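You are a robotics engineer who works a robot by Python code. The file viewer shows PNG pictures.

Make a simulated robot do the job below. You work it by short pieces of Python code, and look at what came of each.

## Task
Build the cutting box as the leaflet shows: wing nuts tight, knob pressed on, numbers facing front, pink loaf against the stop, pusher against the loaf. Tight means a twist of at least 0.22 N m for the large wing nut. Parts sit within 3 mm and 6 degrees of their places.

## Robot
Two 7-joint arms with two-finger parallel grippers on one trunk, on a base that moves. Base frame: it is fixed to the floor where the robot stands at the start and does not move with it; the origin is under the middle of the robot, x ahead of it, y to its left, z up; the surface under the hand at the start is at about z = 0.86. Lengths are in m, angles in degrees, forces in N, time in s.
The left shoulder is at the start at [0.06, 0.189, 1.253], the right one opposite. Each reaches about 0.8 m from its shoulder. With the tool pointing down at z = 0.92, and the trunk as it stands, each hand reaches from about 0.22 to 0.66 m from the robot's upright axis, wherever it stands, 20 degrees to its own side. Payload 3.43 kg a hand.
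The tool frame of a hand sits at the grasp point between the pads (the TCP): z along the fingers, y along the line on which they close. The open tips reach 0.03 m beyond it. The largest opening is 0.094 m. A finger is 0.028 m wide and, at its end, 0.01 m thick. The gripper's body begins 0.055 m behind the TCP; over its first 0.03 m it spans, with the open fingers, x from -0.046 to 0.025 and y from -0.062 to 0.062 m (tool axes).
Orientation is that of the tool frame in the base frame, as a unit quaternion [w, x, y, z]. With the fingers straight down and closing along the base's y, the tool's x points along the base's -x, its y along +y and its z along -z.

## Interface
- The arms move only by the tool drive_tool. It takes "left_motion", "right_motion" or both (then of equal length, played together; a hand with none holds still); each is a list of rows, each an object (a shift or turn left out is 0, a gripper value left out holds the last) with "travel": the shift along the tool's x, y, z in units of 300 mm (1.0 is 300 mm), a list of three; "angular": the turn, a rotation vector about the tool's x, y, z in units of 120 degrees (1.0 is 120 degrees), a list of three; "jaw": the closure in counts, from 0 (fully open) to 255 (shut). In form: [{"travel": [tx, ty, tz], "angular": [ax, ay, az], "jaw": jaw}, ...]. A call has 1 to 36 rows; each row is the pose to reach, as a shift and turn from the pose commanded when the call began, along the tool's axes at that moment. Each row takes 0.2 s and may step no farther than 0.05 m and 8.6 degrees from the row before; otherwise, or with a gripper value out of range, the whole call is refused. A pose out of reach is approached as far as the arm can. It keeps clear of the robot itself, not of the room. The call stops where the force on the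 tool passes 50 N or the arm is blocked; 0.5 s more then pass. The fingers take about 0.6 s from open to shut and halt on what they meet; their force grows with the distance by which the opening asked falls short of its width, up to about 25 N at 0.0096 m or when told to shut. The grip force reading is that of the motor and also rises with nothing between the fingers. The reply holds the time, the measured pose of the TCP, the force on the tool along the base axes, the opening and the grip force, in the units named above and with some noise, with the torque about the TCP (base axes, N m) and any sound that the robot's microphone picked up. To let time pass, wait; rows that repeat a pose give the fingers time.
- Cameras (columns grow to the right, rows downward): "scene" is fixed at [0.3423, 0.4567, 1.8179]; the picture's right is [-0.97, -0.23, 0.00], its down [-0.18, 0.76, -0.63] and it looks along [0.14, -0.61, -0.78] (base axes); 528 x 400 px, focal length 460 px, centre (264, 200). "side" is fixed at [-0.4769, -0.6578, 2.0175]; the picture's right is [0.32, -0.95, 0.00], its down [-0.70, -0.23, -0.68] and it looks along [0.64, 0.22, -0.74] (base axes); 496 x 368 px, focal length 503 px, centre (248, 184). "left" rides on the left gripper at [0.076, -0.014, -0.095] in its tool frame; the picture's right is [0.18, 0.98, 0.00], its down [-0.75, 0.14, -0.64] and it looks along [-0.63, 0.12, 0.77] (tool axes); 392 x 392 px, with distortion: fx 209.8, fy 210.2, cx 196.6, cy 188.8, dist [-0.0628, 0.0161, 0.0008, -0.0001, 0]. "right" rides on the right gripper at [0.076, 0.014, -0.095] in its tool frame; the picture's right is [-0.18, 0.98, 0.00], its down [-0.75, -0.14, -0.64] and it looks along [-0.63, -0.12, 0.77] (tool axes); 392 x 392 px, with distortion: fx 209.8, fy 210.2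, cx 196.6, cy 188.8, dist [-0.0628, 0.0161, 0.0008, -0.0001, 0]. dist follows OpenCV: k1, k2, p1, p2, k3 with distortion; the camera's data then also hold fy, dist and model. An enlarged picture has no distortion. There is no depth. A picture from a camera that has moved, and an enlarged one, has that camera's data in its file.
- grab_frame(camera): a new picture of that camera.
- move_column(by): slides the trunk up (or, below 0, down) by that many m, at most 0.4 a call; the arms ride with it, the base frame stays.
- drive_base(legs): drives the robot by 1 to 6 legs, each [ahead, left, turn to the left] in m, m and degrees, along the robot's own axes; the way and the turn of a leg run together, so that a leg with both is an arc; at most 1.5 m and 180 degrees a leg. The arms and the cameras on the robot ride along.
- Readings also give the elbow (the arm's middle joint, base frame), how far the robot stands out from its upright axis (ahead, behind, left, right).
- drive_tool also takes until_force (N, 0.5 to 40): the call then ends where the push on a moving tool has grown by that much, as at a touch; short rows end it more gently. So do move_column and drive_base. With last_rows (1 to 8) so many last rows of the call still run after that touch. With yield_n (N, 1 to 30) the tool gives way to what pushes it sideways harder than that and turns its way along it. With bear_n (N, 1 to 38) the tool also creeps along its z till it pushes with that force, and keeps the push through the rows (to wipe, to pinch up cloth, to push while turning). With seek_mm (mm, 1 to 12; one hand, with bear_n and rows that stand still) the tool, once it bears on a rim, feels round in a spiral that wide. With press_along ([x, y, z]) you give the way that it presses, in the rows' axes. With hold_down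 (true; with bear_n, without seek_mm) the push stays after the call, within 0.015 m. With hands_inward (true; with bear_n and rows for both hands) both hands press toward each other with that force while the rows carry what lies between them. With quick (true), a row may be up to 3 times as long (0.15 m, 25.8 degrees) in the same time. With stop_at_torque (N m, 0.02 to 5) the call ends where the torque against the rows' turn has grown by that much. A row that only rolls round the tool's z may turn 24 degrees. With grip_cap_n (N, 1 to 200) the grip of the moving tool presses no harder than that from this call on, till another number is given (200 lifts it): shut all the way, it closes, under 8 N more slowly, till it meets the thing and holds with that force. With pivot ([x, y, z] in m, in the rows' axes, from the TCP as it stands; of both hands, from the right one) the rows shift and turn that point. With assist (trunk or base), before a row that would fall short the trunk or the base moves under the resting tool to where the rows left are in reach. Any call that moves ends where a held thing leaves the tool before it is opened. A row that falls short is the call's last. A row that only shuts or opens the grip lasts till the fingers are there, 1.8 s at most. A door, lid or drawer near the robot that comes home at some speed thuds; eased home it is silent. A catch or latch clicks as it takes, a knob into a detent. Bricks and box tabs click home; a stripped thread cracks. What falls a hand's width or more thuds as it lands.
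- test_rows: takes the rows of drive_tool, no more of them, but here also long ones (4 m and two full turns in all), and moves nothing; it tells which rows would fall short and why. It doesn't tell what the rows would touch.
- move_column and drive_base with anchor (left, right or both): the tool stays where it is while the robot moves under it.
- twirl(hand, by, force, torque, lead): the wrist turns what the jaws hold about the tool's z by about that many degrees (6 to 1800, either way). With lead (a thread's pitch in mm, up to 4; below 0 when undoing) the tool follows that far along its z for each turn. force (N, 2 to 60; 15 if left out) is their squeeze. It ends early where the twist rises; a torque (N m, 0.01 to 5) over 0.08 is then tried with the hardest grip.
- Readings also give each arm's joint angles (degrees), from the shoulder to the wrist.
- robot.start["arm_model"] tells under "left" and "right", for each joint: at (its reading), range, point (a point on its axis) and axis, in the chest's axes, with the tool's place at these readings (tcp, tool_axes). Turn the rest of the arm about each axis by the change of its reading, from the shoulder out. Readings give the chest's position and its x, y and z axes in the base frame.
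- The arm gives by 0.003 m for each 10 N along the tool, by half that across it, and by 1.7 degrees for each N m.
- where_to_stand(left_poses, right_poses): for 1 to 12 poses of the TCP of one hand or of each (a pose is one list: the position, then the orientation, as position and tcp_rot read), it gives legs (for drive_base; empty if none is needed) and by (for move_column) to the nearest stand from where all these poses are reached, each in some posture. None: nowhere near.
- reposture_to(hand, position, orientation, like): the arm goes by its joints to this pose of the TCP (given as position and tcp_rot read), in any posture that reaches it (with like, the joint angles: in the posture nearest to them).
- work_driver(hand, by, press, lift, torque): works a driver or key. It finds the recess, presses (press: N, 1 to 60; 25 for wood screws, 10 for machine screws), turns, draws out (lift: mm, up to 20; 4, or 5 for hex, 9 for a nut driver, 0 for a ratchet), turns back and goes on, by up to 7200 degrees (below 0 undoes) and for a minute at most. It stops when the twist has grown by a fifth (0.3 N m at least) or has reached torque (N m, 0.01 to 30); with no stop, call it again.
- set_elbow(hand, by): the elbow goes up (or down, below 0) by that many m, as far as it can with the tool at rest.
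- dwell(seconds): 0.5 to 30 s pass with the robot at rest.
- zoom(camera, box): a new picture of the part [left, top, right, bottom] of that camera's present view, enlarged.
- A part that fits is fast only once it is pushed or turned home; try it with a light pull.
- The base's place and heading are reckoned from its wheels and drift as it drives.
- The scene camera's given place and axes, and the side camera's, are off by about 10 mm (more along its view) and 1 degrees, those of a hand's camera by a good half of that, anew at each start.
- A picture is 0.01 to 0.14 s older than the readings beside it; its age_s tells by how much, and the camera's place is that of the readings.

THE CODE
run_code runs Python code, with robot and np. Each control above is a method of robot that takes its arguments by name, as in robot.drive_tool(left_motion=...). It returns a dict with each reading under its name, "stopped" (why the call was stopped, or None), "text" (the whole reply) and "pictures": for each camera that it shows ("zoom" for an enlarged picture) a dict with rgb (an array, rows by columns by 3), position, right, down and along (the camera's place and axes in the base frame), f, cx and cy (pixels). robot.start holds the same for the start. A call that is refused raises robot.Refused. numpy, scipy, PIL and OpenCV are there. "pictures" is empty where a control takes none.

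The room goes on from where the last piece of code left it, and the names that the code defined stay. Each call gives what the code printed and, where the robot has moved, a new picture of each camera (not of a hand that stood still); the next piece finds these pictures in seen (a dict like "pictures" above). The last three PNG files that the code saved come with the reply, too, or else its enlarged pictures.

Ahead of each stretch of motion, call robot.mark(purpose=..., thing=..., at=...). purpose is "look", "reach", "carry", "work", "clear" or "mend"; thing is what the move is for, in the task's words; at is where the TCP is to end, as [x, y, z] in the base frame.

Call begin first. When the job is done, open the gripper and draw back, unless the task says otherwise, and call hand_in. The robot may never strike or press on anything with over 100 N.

Request:
begin()

```text
The code runs in /workdir/runs/start0.
clock: 0.0
left_position: [0.4248, 0.1645, 1.1096]
left_tcp_rot: [-0.001, 0.0, 1.0, 0.0]
left_wrist_force: [-0.1, 0.7, -0.4]
left_ft_torque: [0.03, 0.0, -0.03]
left_grip_width: 0.0941
left_finger_force: 0.1
left_joint angles: [-3.7, 18.3, 18.4, 105.9, 0.0, 37.3, 3.7]
left_elbow: [0.235, 0.178, 1.5106]
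right_position: [0.2386, -0.5, 1.1083]
right_tcp_rot: [-0.001, -0.001, 1.0, 0.0]
right_wrist_force: [0.0, -0.2, -0.4]
right_ft_torque: [-0.03, 0.02, -0.02]
right_grip_width: 0.0942
right_finger_force: 0.0
right_joint angles: [60.2, 16.4, 20.7, 106.3, 0.0, 36.6, -60.2]
right_elbow: [0.1456, -0.3337, 1.5116]
trunk travel left (down, up): [-0.825, 0.165]
robot x, y, heading: [-0.0012, 0.0019, 0.2]
stands out: [0.471, 0.23, 0.257, 0.562]
chest position: [0.002, -0.0016, 1.253]
chest axes: [[1.0, 0.0, -0.0011], [0.0, 1.0, 0.0009], [0.0011, -0.0009, 1.0]]
at 0 s; pictures: scene, right, left, side
```

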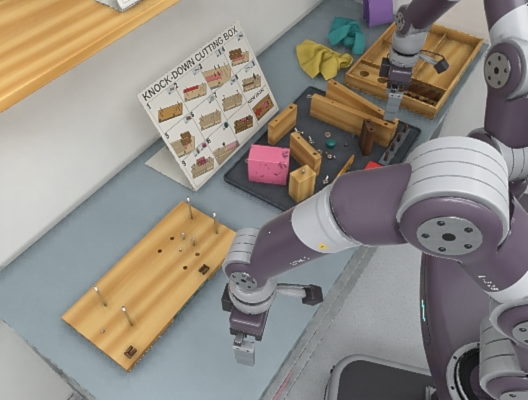

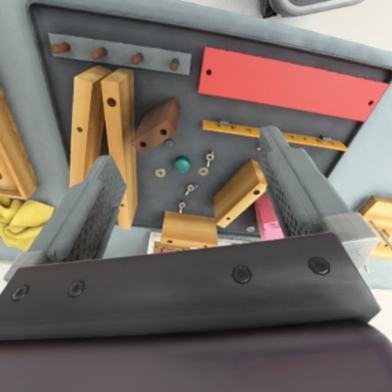

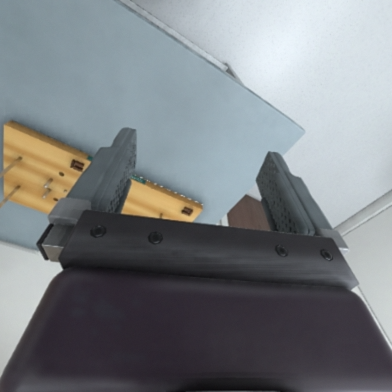

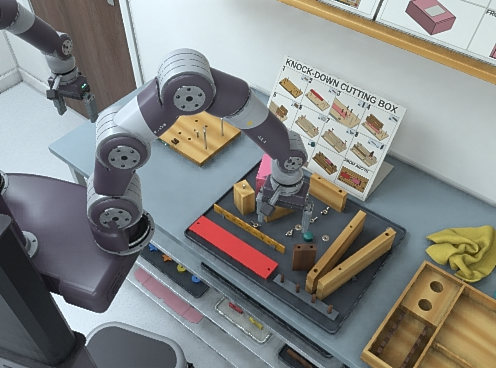

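```python
from PIL import Image
import cv2, json
def save(pic,name,scale=1):
    im=Image.fromarray(pic['rgb'] if isinstance(pic,dict) else pic)
    if scale!=1: im=im.resize((int(im.width*scale),int(im.height*scale)),Image.LANCZOS)
    im.save(name)
z=robot.zoom(camera='scene',box=[130,15,285,195])
print(z['text']); print(z['pictures'].keys()); p=z['pictures']['zoom']; print({k:(v if k!='rgb' else v.shape) for k,v in p.items()})
save(p,'a.png',2)
z=robot.zoom(camera='side',box=[260,52,415,202]); p=z['pictures']['zoom'];save(p,'b.png',2)
print({k:(v if k!='rgb' else v.shape) for k,v in p.items()})
print(robot.start.keys())
```

```text
2.22 times; it has an f, cx and cy of its own
dict_keys(['zoom'])
{'position': array([0.3423, 0.4567, 1.8179]), 'right': array([-0.9737, -0.2277,  0.    ]), 'down': array([-0.1769,  0.7566, -0.6295]), 'along': array([ 0.1433, -0.6129, -0.777 ]), 'f': 1022.3, 'cx': 389.6, 'cy': 411.1, 'age_s': 0.075, 'rgb': (400, 528, 3)}
{'position': array([-0.4769, -0.6578,  2.0175]), 'right': array([ 0.319 , -0.9478,  0.    ]), 'down': array([-0.6969, -0.2346, -0.6777]), 'along': array([ 0.6423,  0.2162, -0.7353]), 'f': 1235.1, 'cx': 28.4, 'cy': 323.8, 'age_s': 0.096, 'rgb': (368, 496, 3)}
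dict_keys(['stopped', 'text', 'clock', 'left_position', 'left_tcp_rot', 'left_wrist_force', 'left_ft_torque', 'left_grip_width', 'left_finger_force', 'left_joint angles', 'left_elbow', 'right_position', 'right_tcp_rot', 'right_wrist_force', 'right_ft_torque', 'right_grip_width', 'right_finger_force', 'right_joint angles', 'right_elbow', 'trunk travel left (down, up)', 'robot x, y, heading', 'stands out', 'chest position', 'chest axes', 'pictures', 'arm_model'])
at 0 s; pictures: a.png, b.png
```

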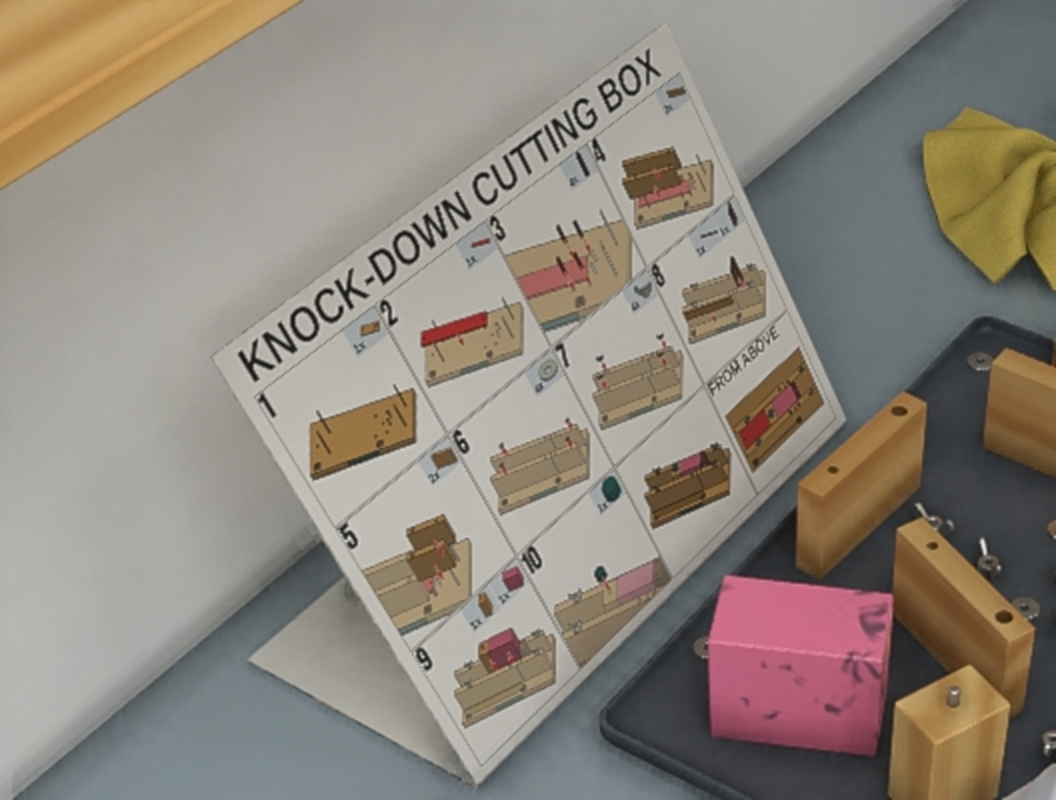

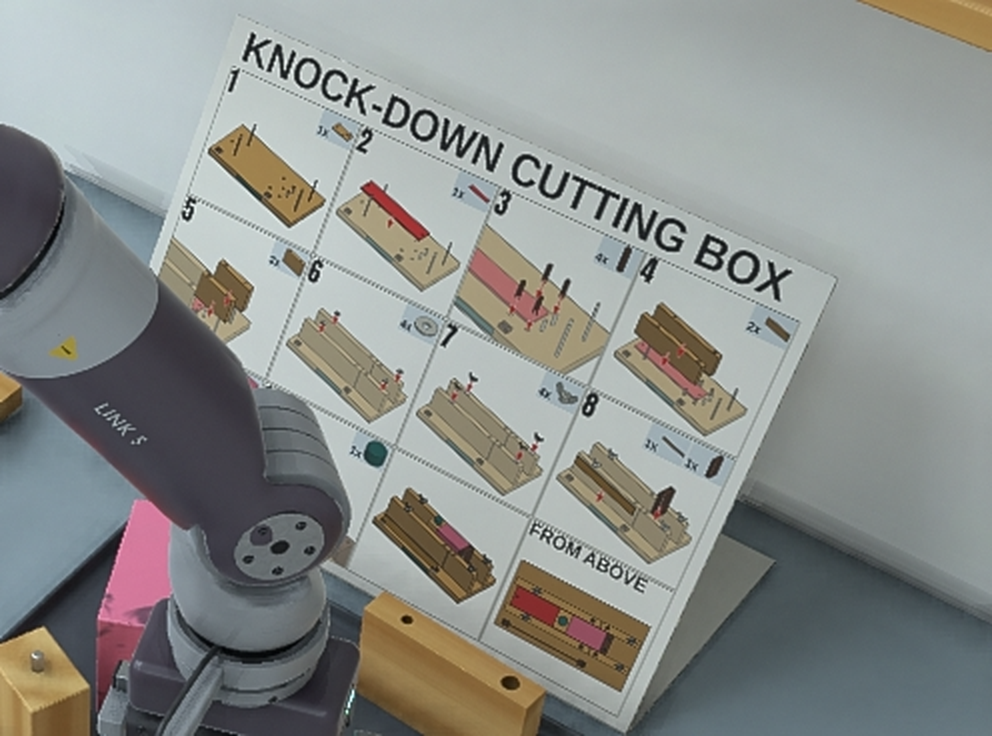

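```python
def Z(cam,box,name=None,scale=2):
    p=robot.zoom(camera=cam,box=[float(b) for b in box])['pictures']['zoom']
    if name: save(p,name,scale)
    return p
Z('side',[265,70,335,122],'a.png'); Z('side',[315,90,385,142],'b.png'); Z('side',[340,100,410,152],'c.png');
```

```text
at 0 s; pictures: a.png, b.png, c.png
```

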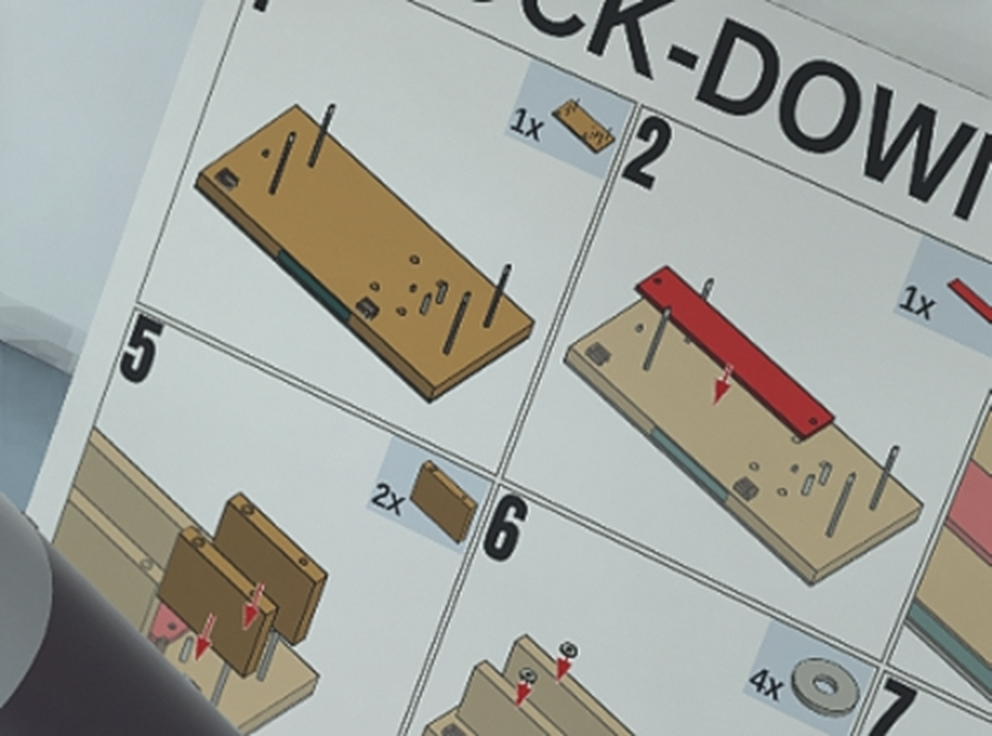

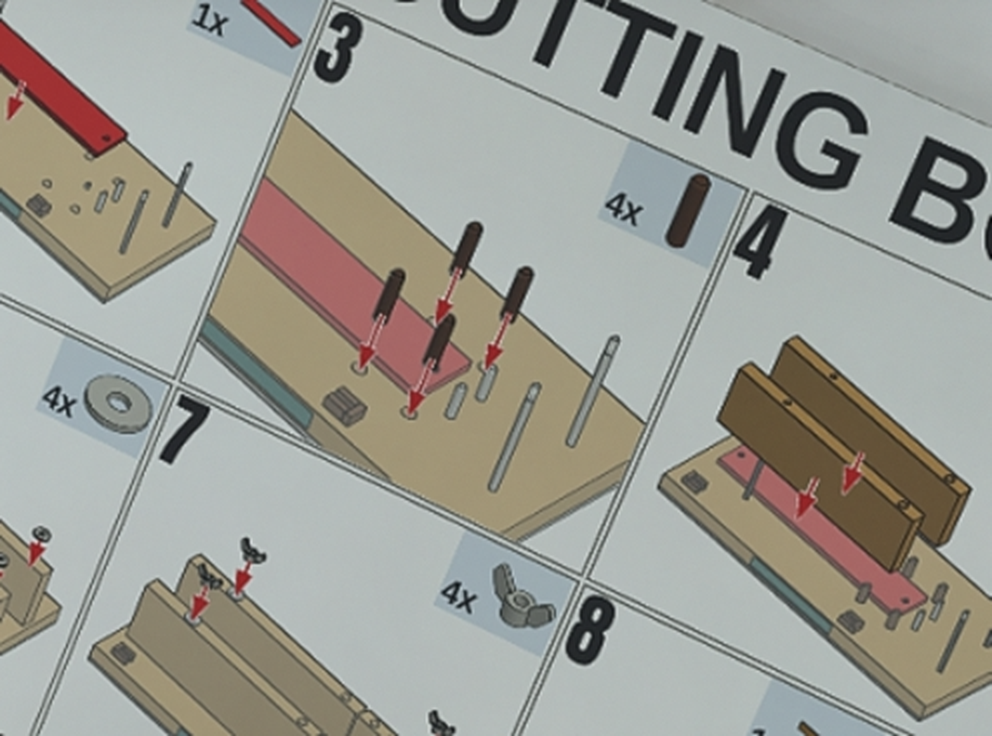

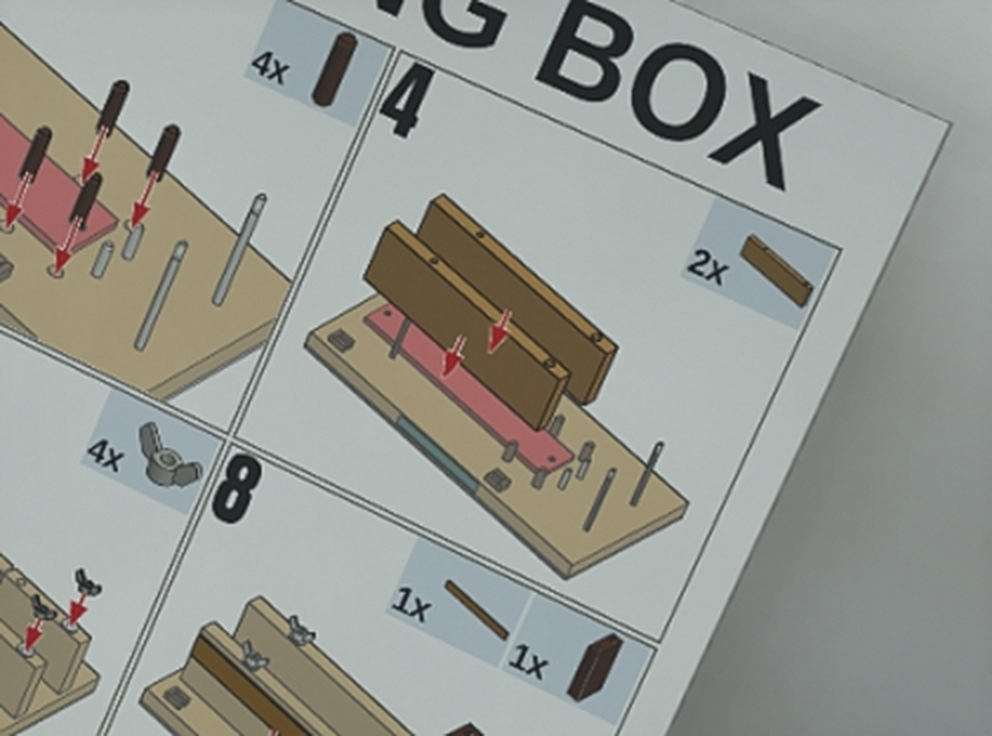

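```python
Z('side',[280,100,350,152],'a.png'); Z('side',[330,122,400,174],'b.png'); Z('side',[310,145,390,205],'c.png');
```

```text
at 0 s; pictures: a.png, b.png, c.png
```

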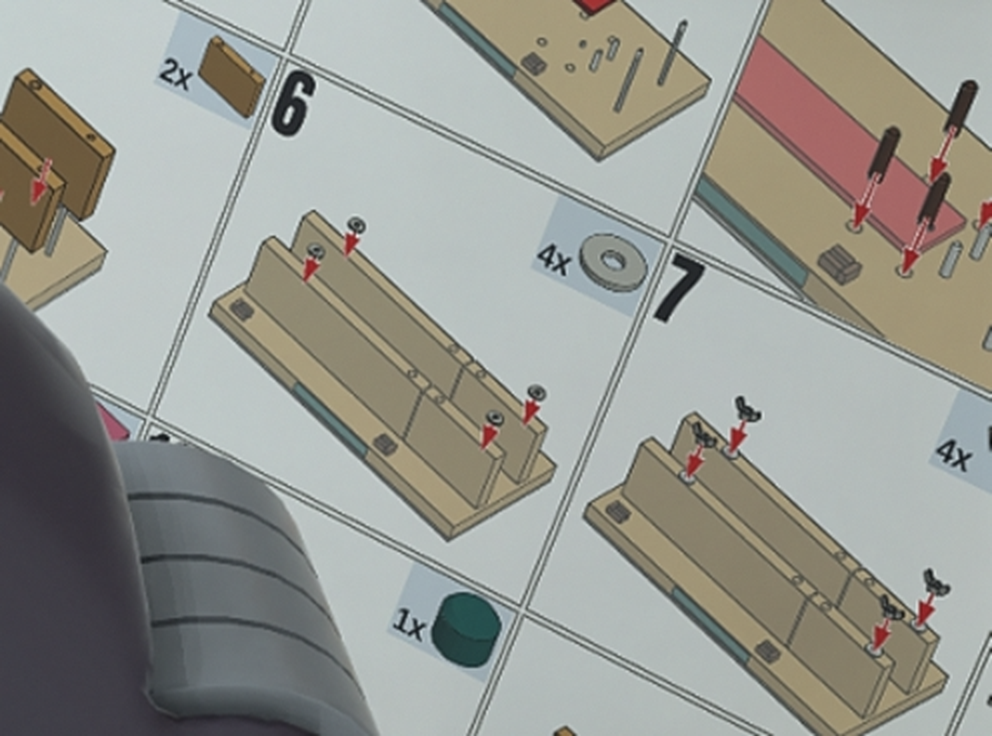

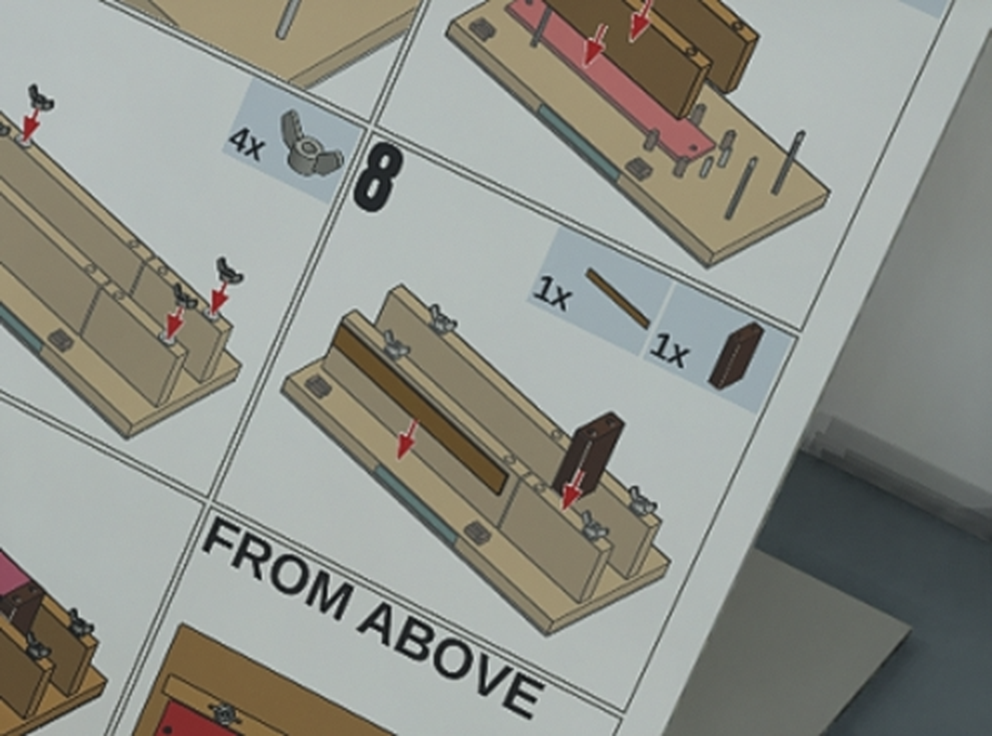

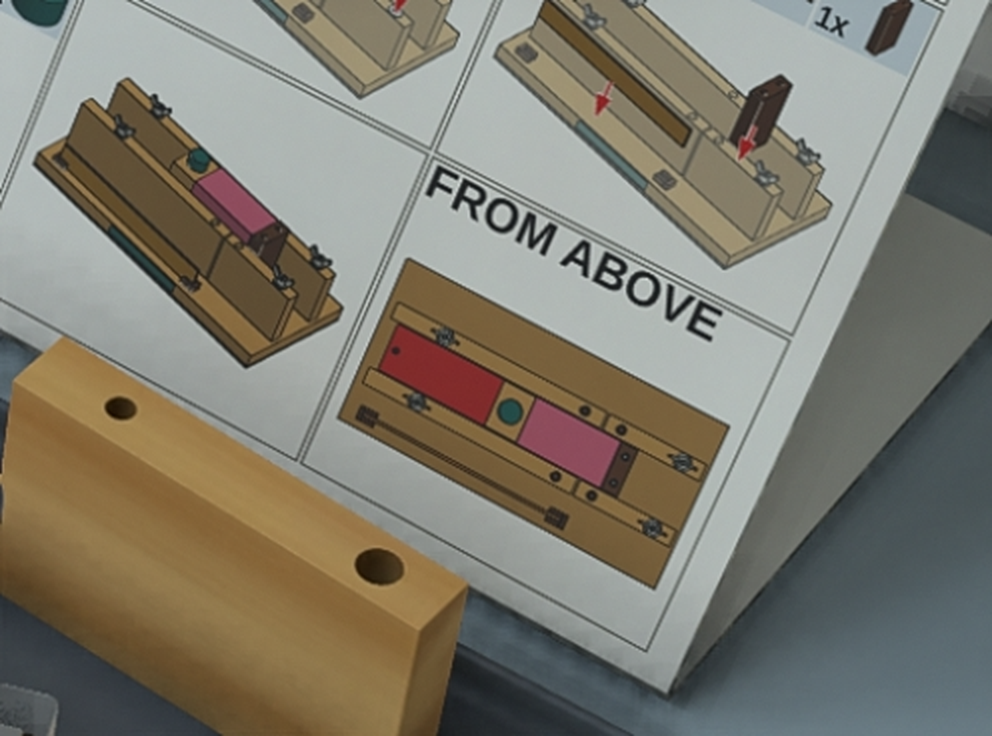

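```python
Z('scene',[165,125,235,185],'a.png'); Z('scene',[205,90,280,145],'b.png'); Z('side',[330,165,380,200],'c.png');
```

```text
at 0 s; pictures: a.png, b.png, c.png
```

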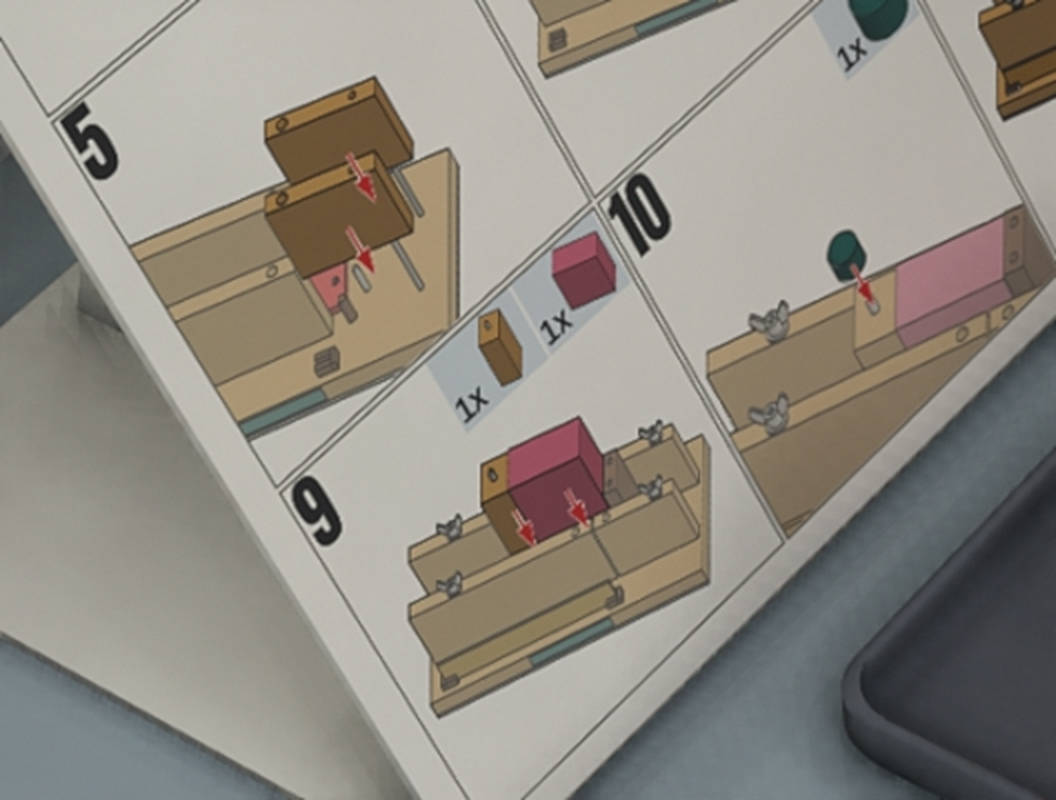

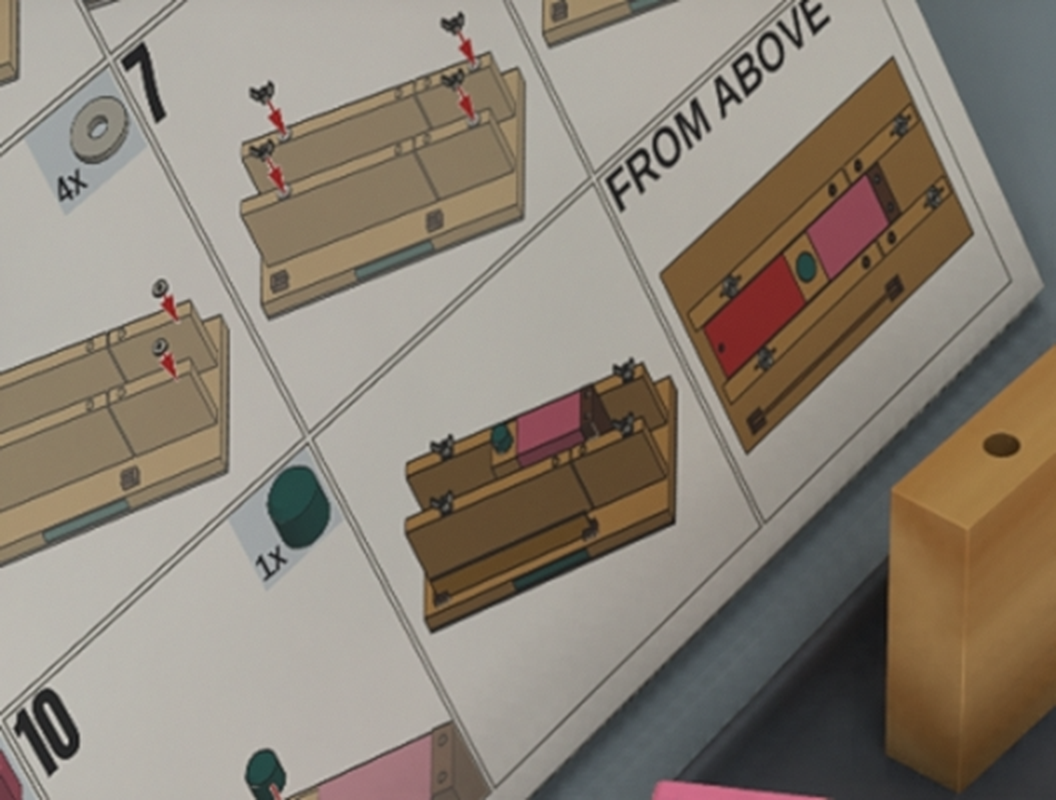

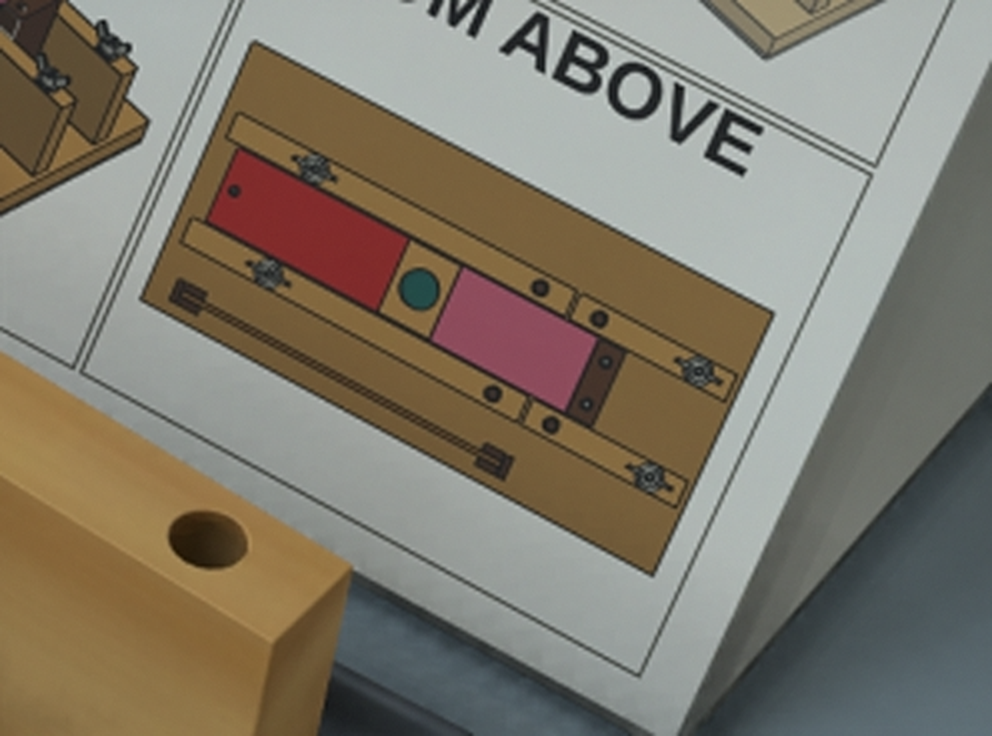

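```python
Z('scene',[50,185,250,380],'a.png'); Z('scene',[220,75,430,215],'b.png'); Z('side',[175,150,415,345],'c.png');
```

```text
at 0 s; pictures: a.png, b.png, c.png
```

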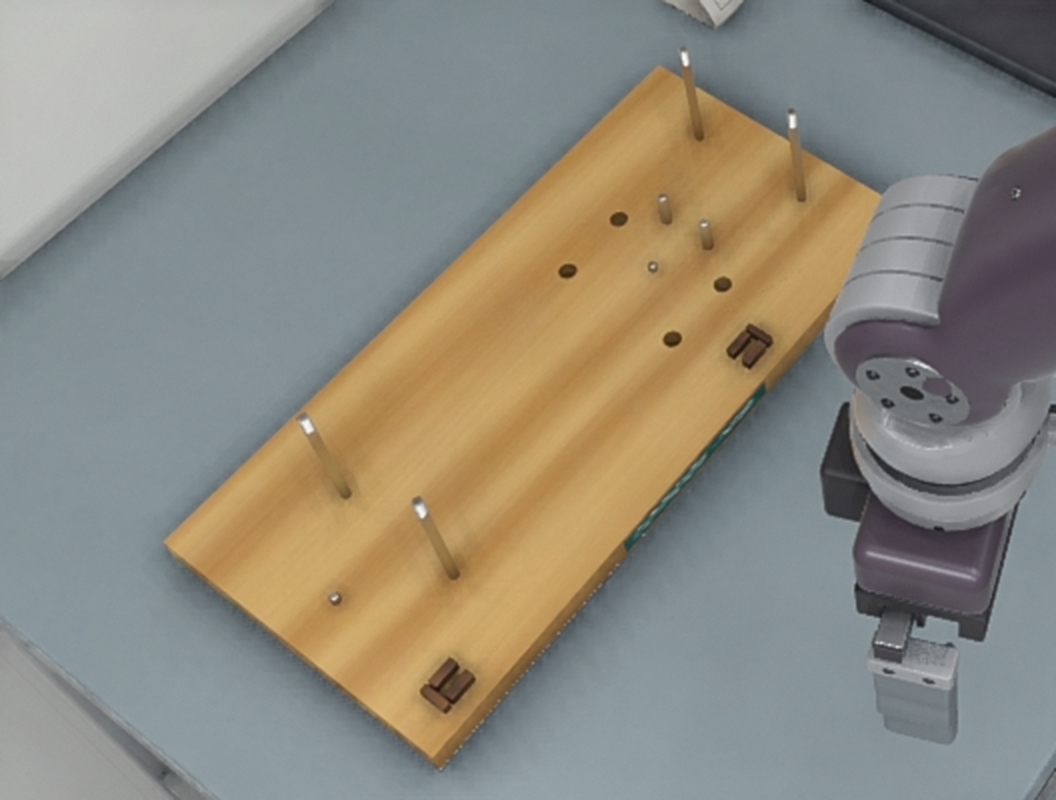

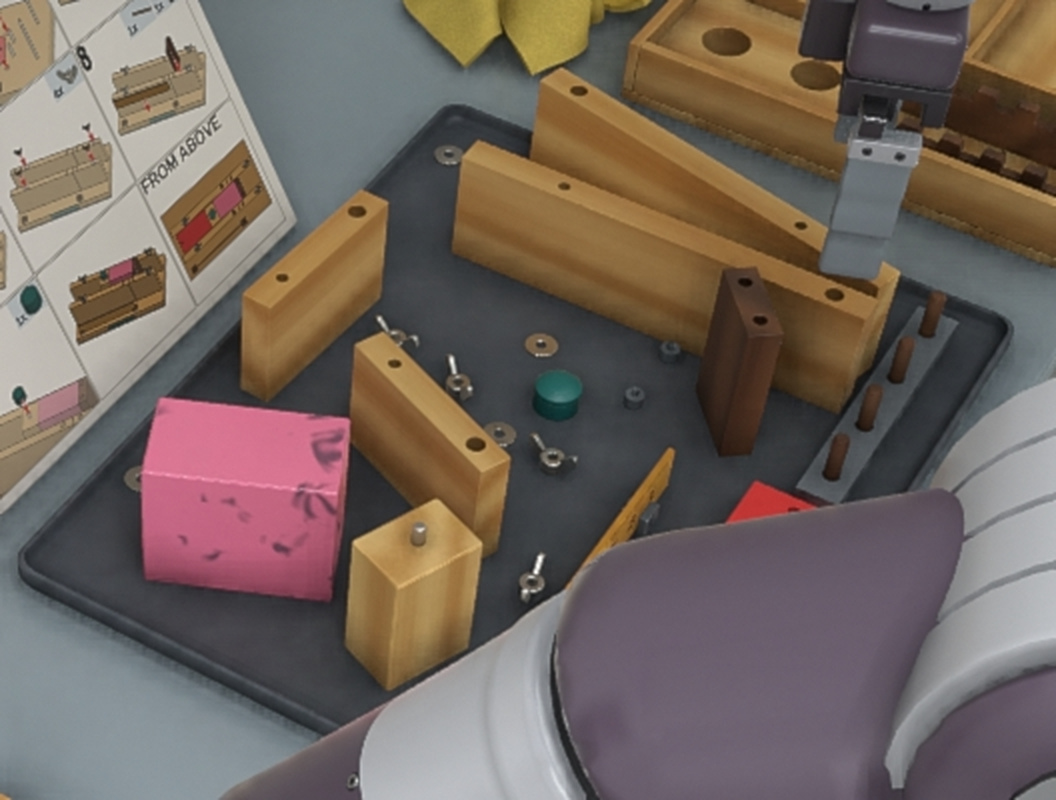

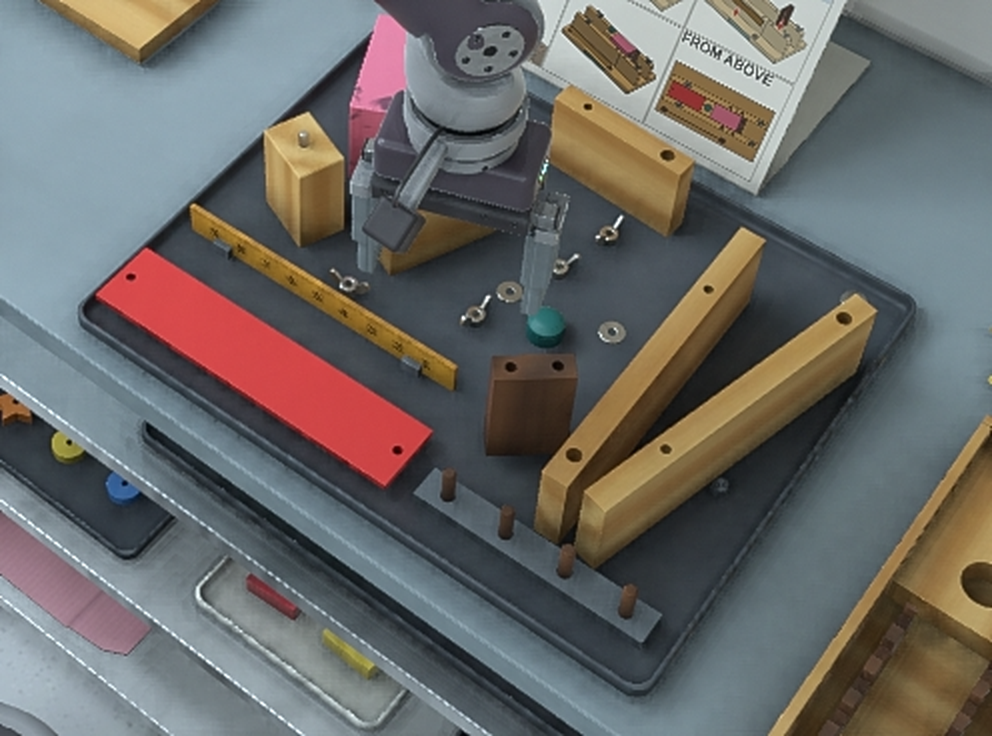

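```python
Z('side',[270,200,350,262],'a.png'); Z('side',[215,195,305,265],'b.png'); Z('side',[265,255,355,325],'c.png');
```

```text
at 0 s; pictures: a.png, b.png, c.png
```

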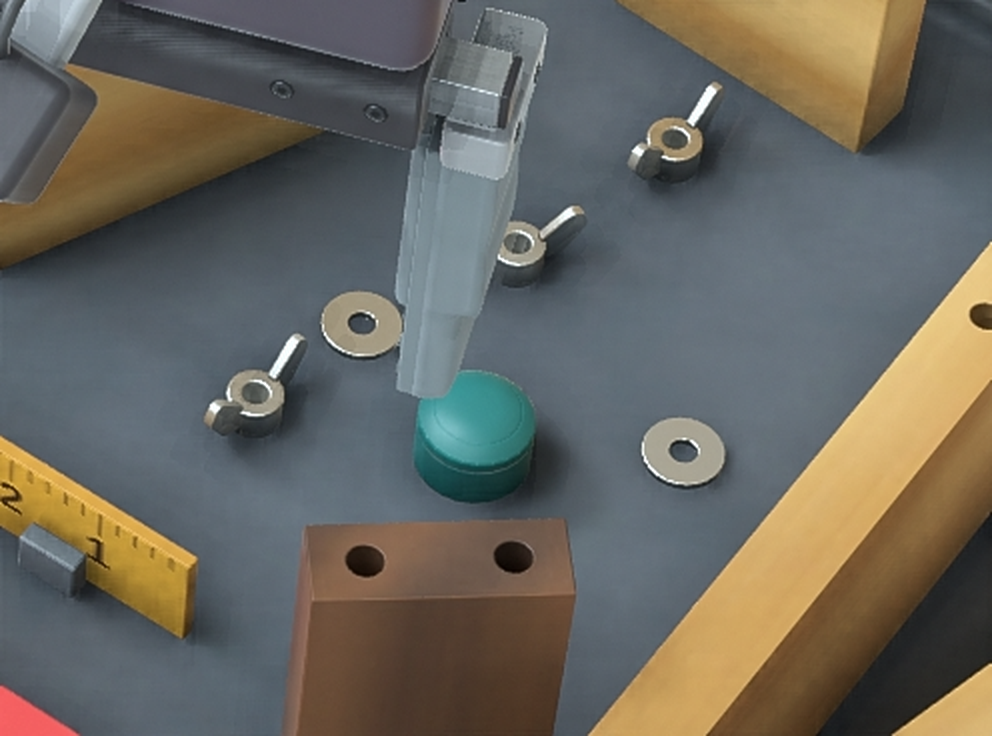

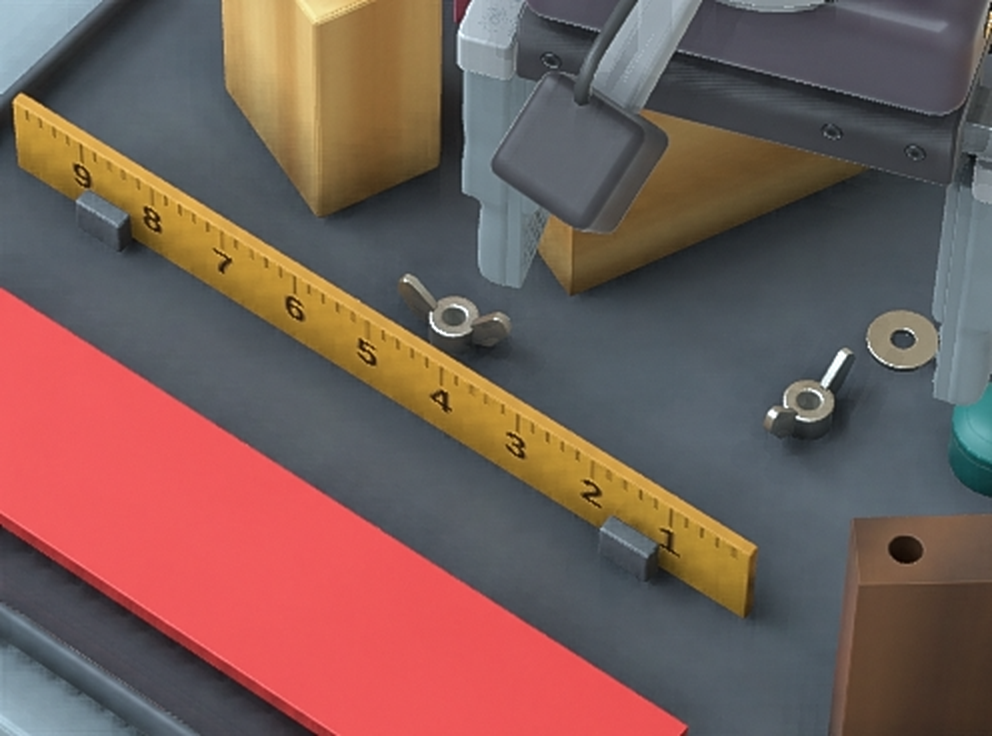

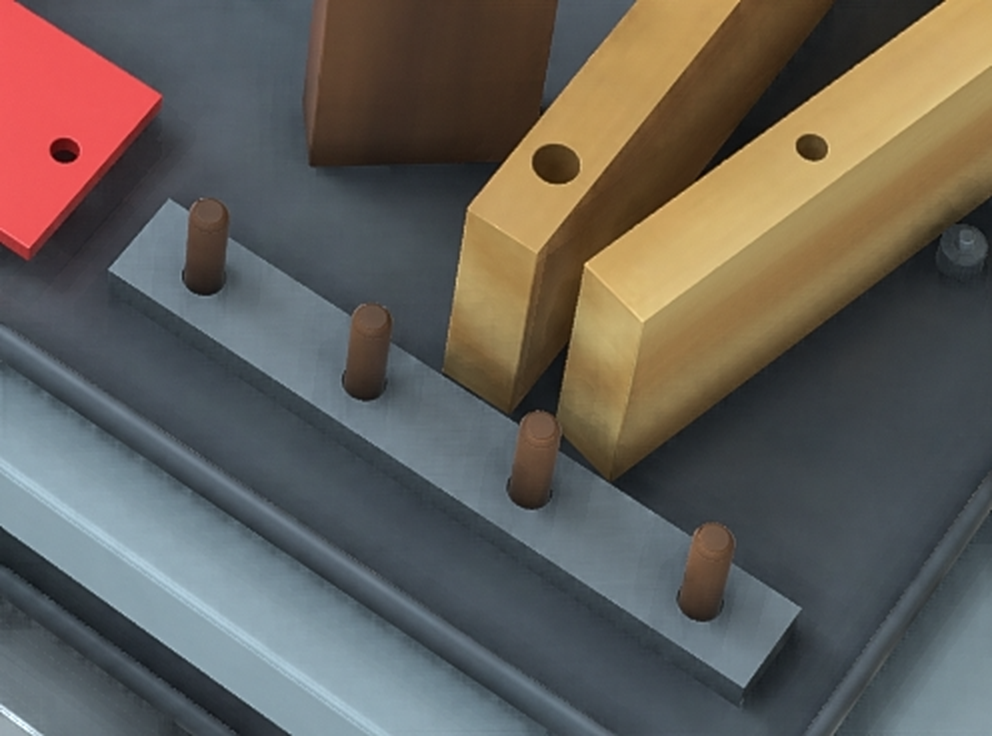

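```python
Z('right',[20,0,392,270],'a.png',2.5); Z('right',[130,120,260,250],'b.png',2.5); Z('left',[0,90,220,270],'c.png',2.5);
```

```text
at 0 s; pictures: a.png, b.png, c.png
```

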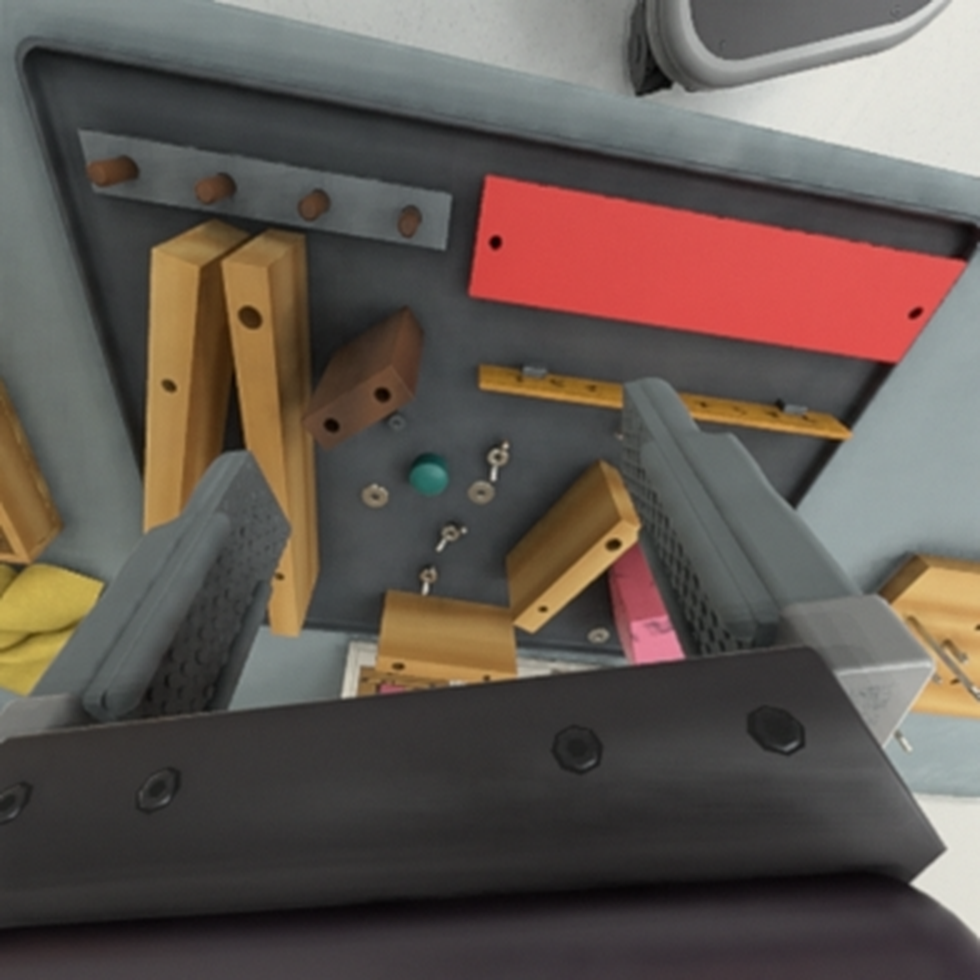

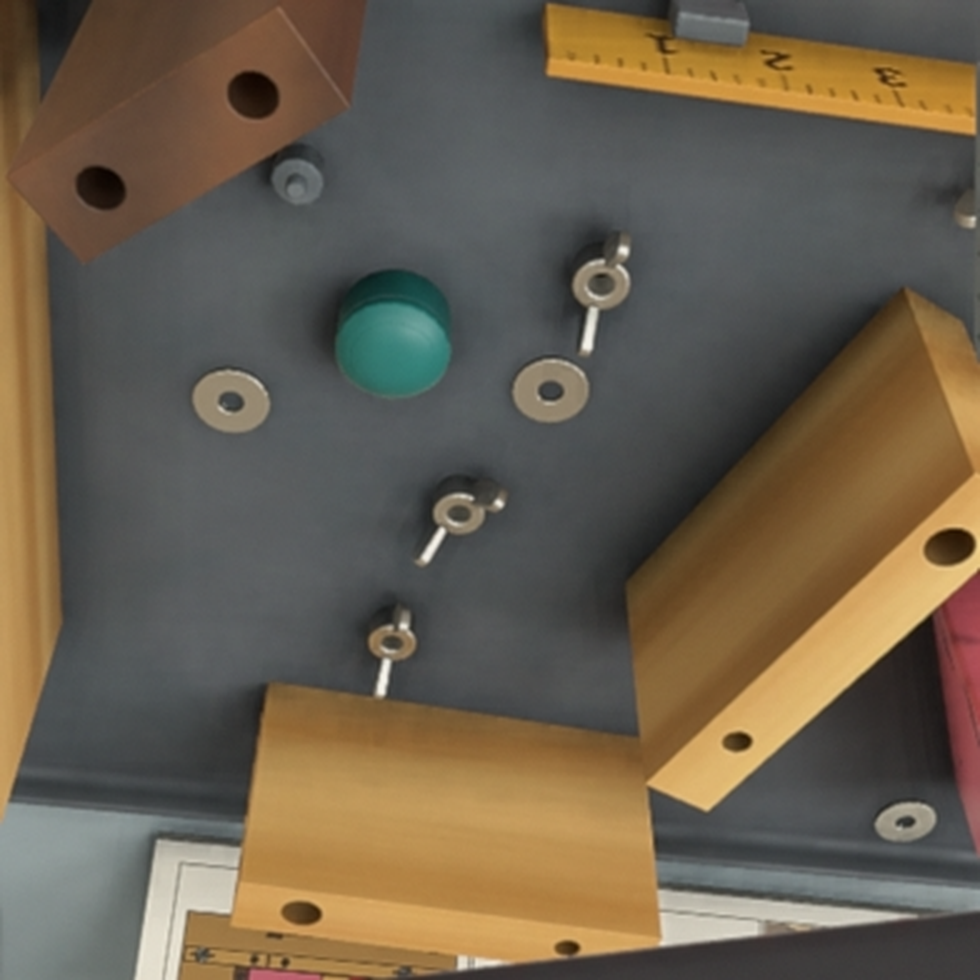

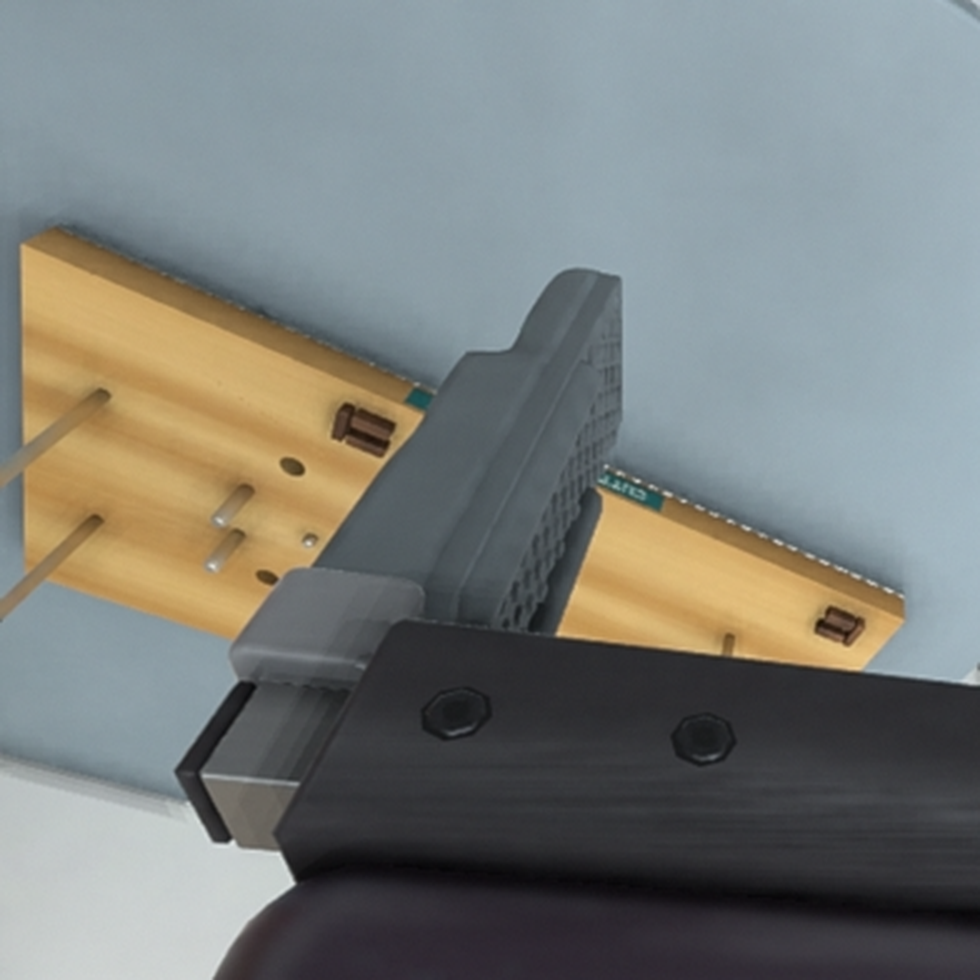

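```python
import pickle, time
from scipy.spatial.transform import Rotation as Rot
from scipy.optimize import least_squares
np.set_printoptions(precision=4,suppress=True,linewidth=160)
SIZE={'scene':(528,400),'side':(496,368),'left':(392,392),'right':(392,392)}
def mosaic(cam,box,k=6):
    W,H=SIZE[cam]; tw,th=W/k,H/k
    x0,y0,x1,y1=box
    nx=max(1,int(np.ceil((x1-x0-tw)/(tw*0.85)))+1); ny=max(1,int(np.ceil((y1-y0-th)/(th*0.85)))+1)
    xs=np.linspace(x0,max(x0,x1-tw),nx); ys=np.linspace(y0,max(y0,y1-th),ny)
    tiles=[]
    for y in ys:
        for x in xs:
            x=min(x,W-tw);y=min(y,H-th)
            tiles.append(robot.zoom(camera=cam,box=[float(x),float(y),float(x+tw),float(y+th)])['pictures']['zoom'])
    return tiles
t0=time.time()
T=mosaic('right',[160,140,240,220])
print(time.time()-t0,len(T))
for p in T: print({k:(v if k!='rgb' else v.shape) for k,v in p.items()})
for c,p in robot.start['pictures'].items(): print(c,{k:(v if k!='rgb' else v.shape) for k,v in p.items()})
print(robot.start['arm_model'])
print([m for m in dir(robot) if not m.startswith('_')])
```

```text
2.2342610359191895 4
{'position': array([ 0.1636, -0.4849,  1.2022]), 'right': array([0.1849, 0.9827, 0.0004]), 'down': array([ 0.7541, -0.1422,  0.6412]), 'along': array([ 0.6302, -0.1182, -0.7674]), 'f': 1252.5, 'cx': 219.5, 'cy': 292.7, 'age_s': 0.083, 'rgb': (392, 392, 3)}
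{'position': array([ 0.1636, -0.4849,  1.2022]), 'right': array([0.1849, 0.9827, 0.0004]), 'down': array([ 0.7541, -0.1422,  0.6412]), 'along': array([ 0.6302, -0.1182, -0.7674]), 'f': 1250.8, 'cx': 131.2, 'cy': 292.9, 'age_s': 0.083, 'rgb': (392, 392, 3)}
{'position': array([ 0.1636, -0.4849,  1.2022]), 'right': array([0.1849, 0.9827, 0.0004]), 'down': array([ 0.7541, -0.1422,  0.6412]), 'along': array([ 0.6302, -0.1182, -0.7674]), 'f': 1255.8, 'cx': 219.6, 'cy': 205.0, 'age_s': 0.083, 'rgb': (392, 392, 3)}
{'position': array([ 0.1636, -0.4849,  1.2022]), 'right': array([0.1849, 0.9827, 0.0004]), 'down': array([ 0.7541, -0.1422,  0.6412]), 'along': array([ 0.6302, -0.1182, -0.7674]), 'f': 1254.2, 'cx': 131.1, 'cy': 204.7, 'age_s': 0.083, 'rgb': (392, 392, 3)}
scene {'position': array([0.3423, 0.4567, 1.8179]), 'right': array([-0.9737, -0.2277,  0.    ]), 'down': array([-0.1769,  0.7566, -0.6295]), 'along': array([ 0.1433, -0.6129, -0.777 ]), 'f': 460.0, 'cx': 264.0, 'cy': 200.0, 'age_s': 0.075, 'rgb': (400, 528, 3)}
right {'position': array([ 0.1636, -0.4849,  1.2022]), 'right': array([0.1849, 0.9827, 0.0004]), 'down': array([ 0.7541, -0.1422,  0.6412]), 'along': array([ 0.6302, -0.1182, -0.7674]), 'f': 209.8, 'cx': 196.6, 'cy': 188.8, 'fy': 210.2, 'dist': array([-0.0628,  0.0161,  0.0008, -0.0001,  0.    ]), 'model': 'radial', 'age_s': 0.083, 'rgb': (392, 392, 3)}
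left {'position': array([0.3475, 0.1489, 1.2054]), 'right': array([-0.1837,  0.983 ,  0.0015]), 'down': array([0.7542, 0.1399, 0.6415]), 'along': array([ 0.6304,  0.1189, -0.7671]), 'f': 209.8, 'cx': 196.6, 'cy': 188.8, 'fy': 210.2, 'dist': array([-0.0628,  0.0161,  0.0008, -0.0001,  0.    ]), 'model': 'radial', 'age_s': 0.073, 'rgb': (392, 392, 3)}
side {'position': array([-0.4769, -0.6578,  2.0175]), 'right': array([ 0.319 , -0.9478,  0.    ]), 'down': array([-0.6969, -0.2346, -0.6777]), 'along': array([ 0.6423,  0.2162, -0.7353]), 'f': 503.4, 'cx': 248.0, 'cy': 184.0, 'age_s': 0.096, 'rgb': (368, 496, 3)}
{'left': {'at': [-3.7, 18.35, 18.43, 105.89, -0.01, 37.34, 3.7], 'range': [[-129.0, 129.0], [-18.0, 155.0], [-26.0, 95.0], [2.0, 147.0], [-164.0, 164.0], [-115.0, 55.0], [-172.0, 172.0]], 'point': [[0.0588, 0.1899, -0.0997], [0.0587, 0.19, 0.0003], [0.1084, 0.1869, 0.151], [0.2308, 0.1791, 0.2576], [0.3108, 0.1739, 0.2099], [0.4223, 0.1665, 0.0638], [0.4223, 0.1665, -0.0062]], 'axis': [[-0.0011, 0.0009, 1.0], [0.0646, 0.9979, -0.0009], [0.0646, 0.9979, -0.0009], [0.0646, 0.9979, -0.0009], [-0.606, 0.0399, 0.7944], [0.0646, 0.9979, -0.0008], [-0.001, 0.0009, 1.0]], 'slides': [False, False, False, False, False, False, False], 'tcp': [0.4225, 0.1664, -0.1412], 'tool_axes': [[-1.0, 0.0, -0.001], [0.0, 1.0, -0.0009], [0.001, -0.0009, -1.0]]}, 'right': {'at': [60.16, 16.41, 20.72, 106.31, -0.01, 36.57, -60.16], 'range': [[-129.0, 129.0], [-18.0, 155.0], [-26.0, 95.0], [2.0, 147.0], [-164.0, 164.0], [-115.0, 55.0], [-172.0, 172.0]], 'point': [[0.0588, -0.1877, -0.0994], [0.0587, -0.1876, 0.0006], [0.0808, -0.2264, 0.153], [0.1422, -0.3334, 0.2588], [0.1817, -0.4023, 0.2101], [0.2364, -0.4975, 0.0625], [0.2365, -0.4976, -0.0075]], 'axis': [[0.0011, -0.0009, -1.0], [0.8674, 0.4976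, 0.0004], [0.8674, 0.4976, 0.0004], [0.8674, 0.4976, 0.0004], [0.2973, -0.5176, -0.8023], [0.8673, 0.4977, 0.0004], [0.001, -0.0009, -1.0]], 'slides': [False, False, False, False, False, False, False], 'tcp': [0.2366, -0.4977, -0.1425], 'tool_axes': [[-1.0, -0.0001, -0.001], [-0.0001, 1.0, -0.0009], [0.001, -0.0009, -1.0]]}}
['Refused', 'start']
at 0 s; pictures: 023_zoom.png, 024_zoom.png, 025_zoom.png
```

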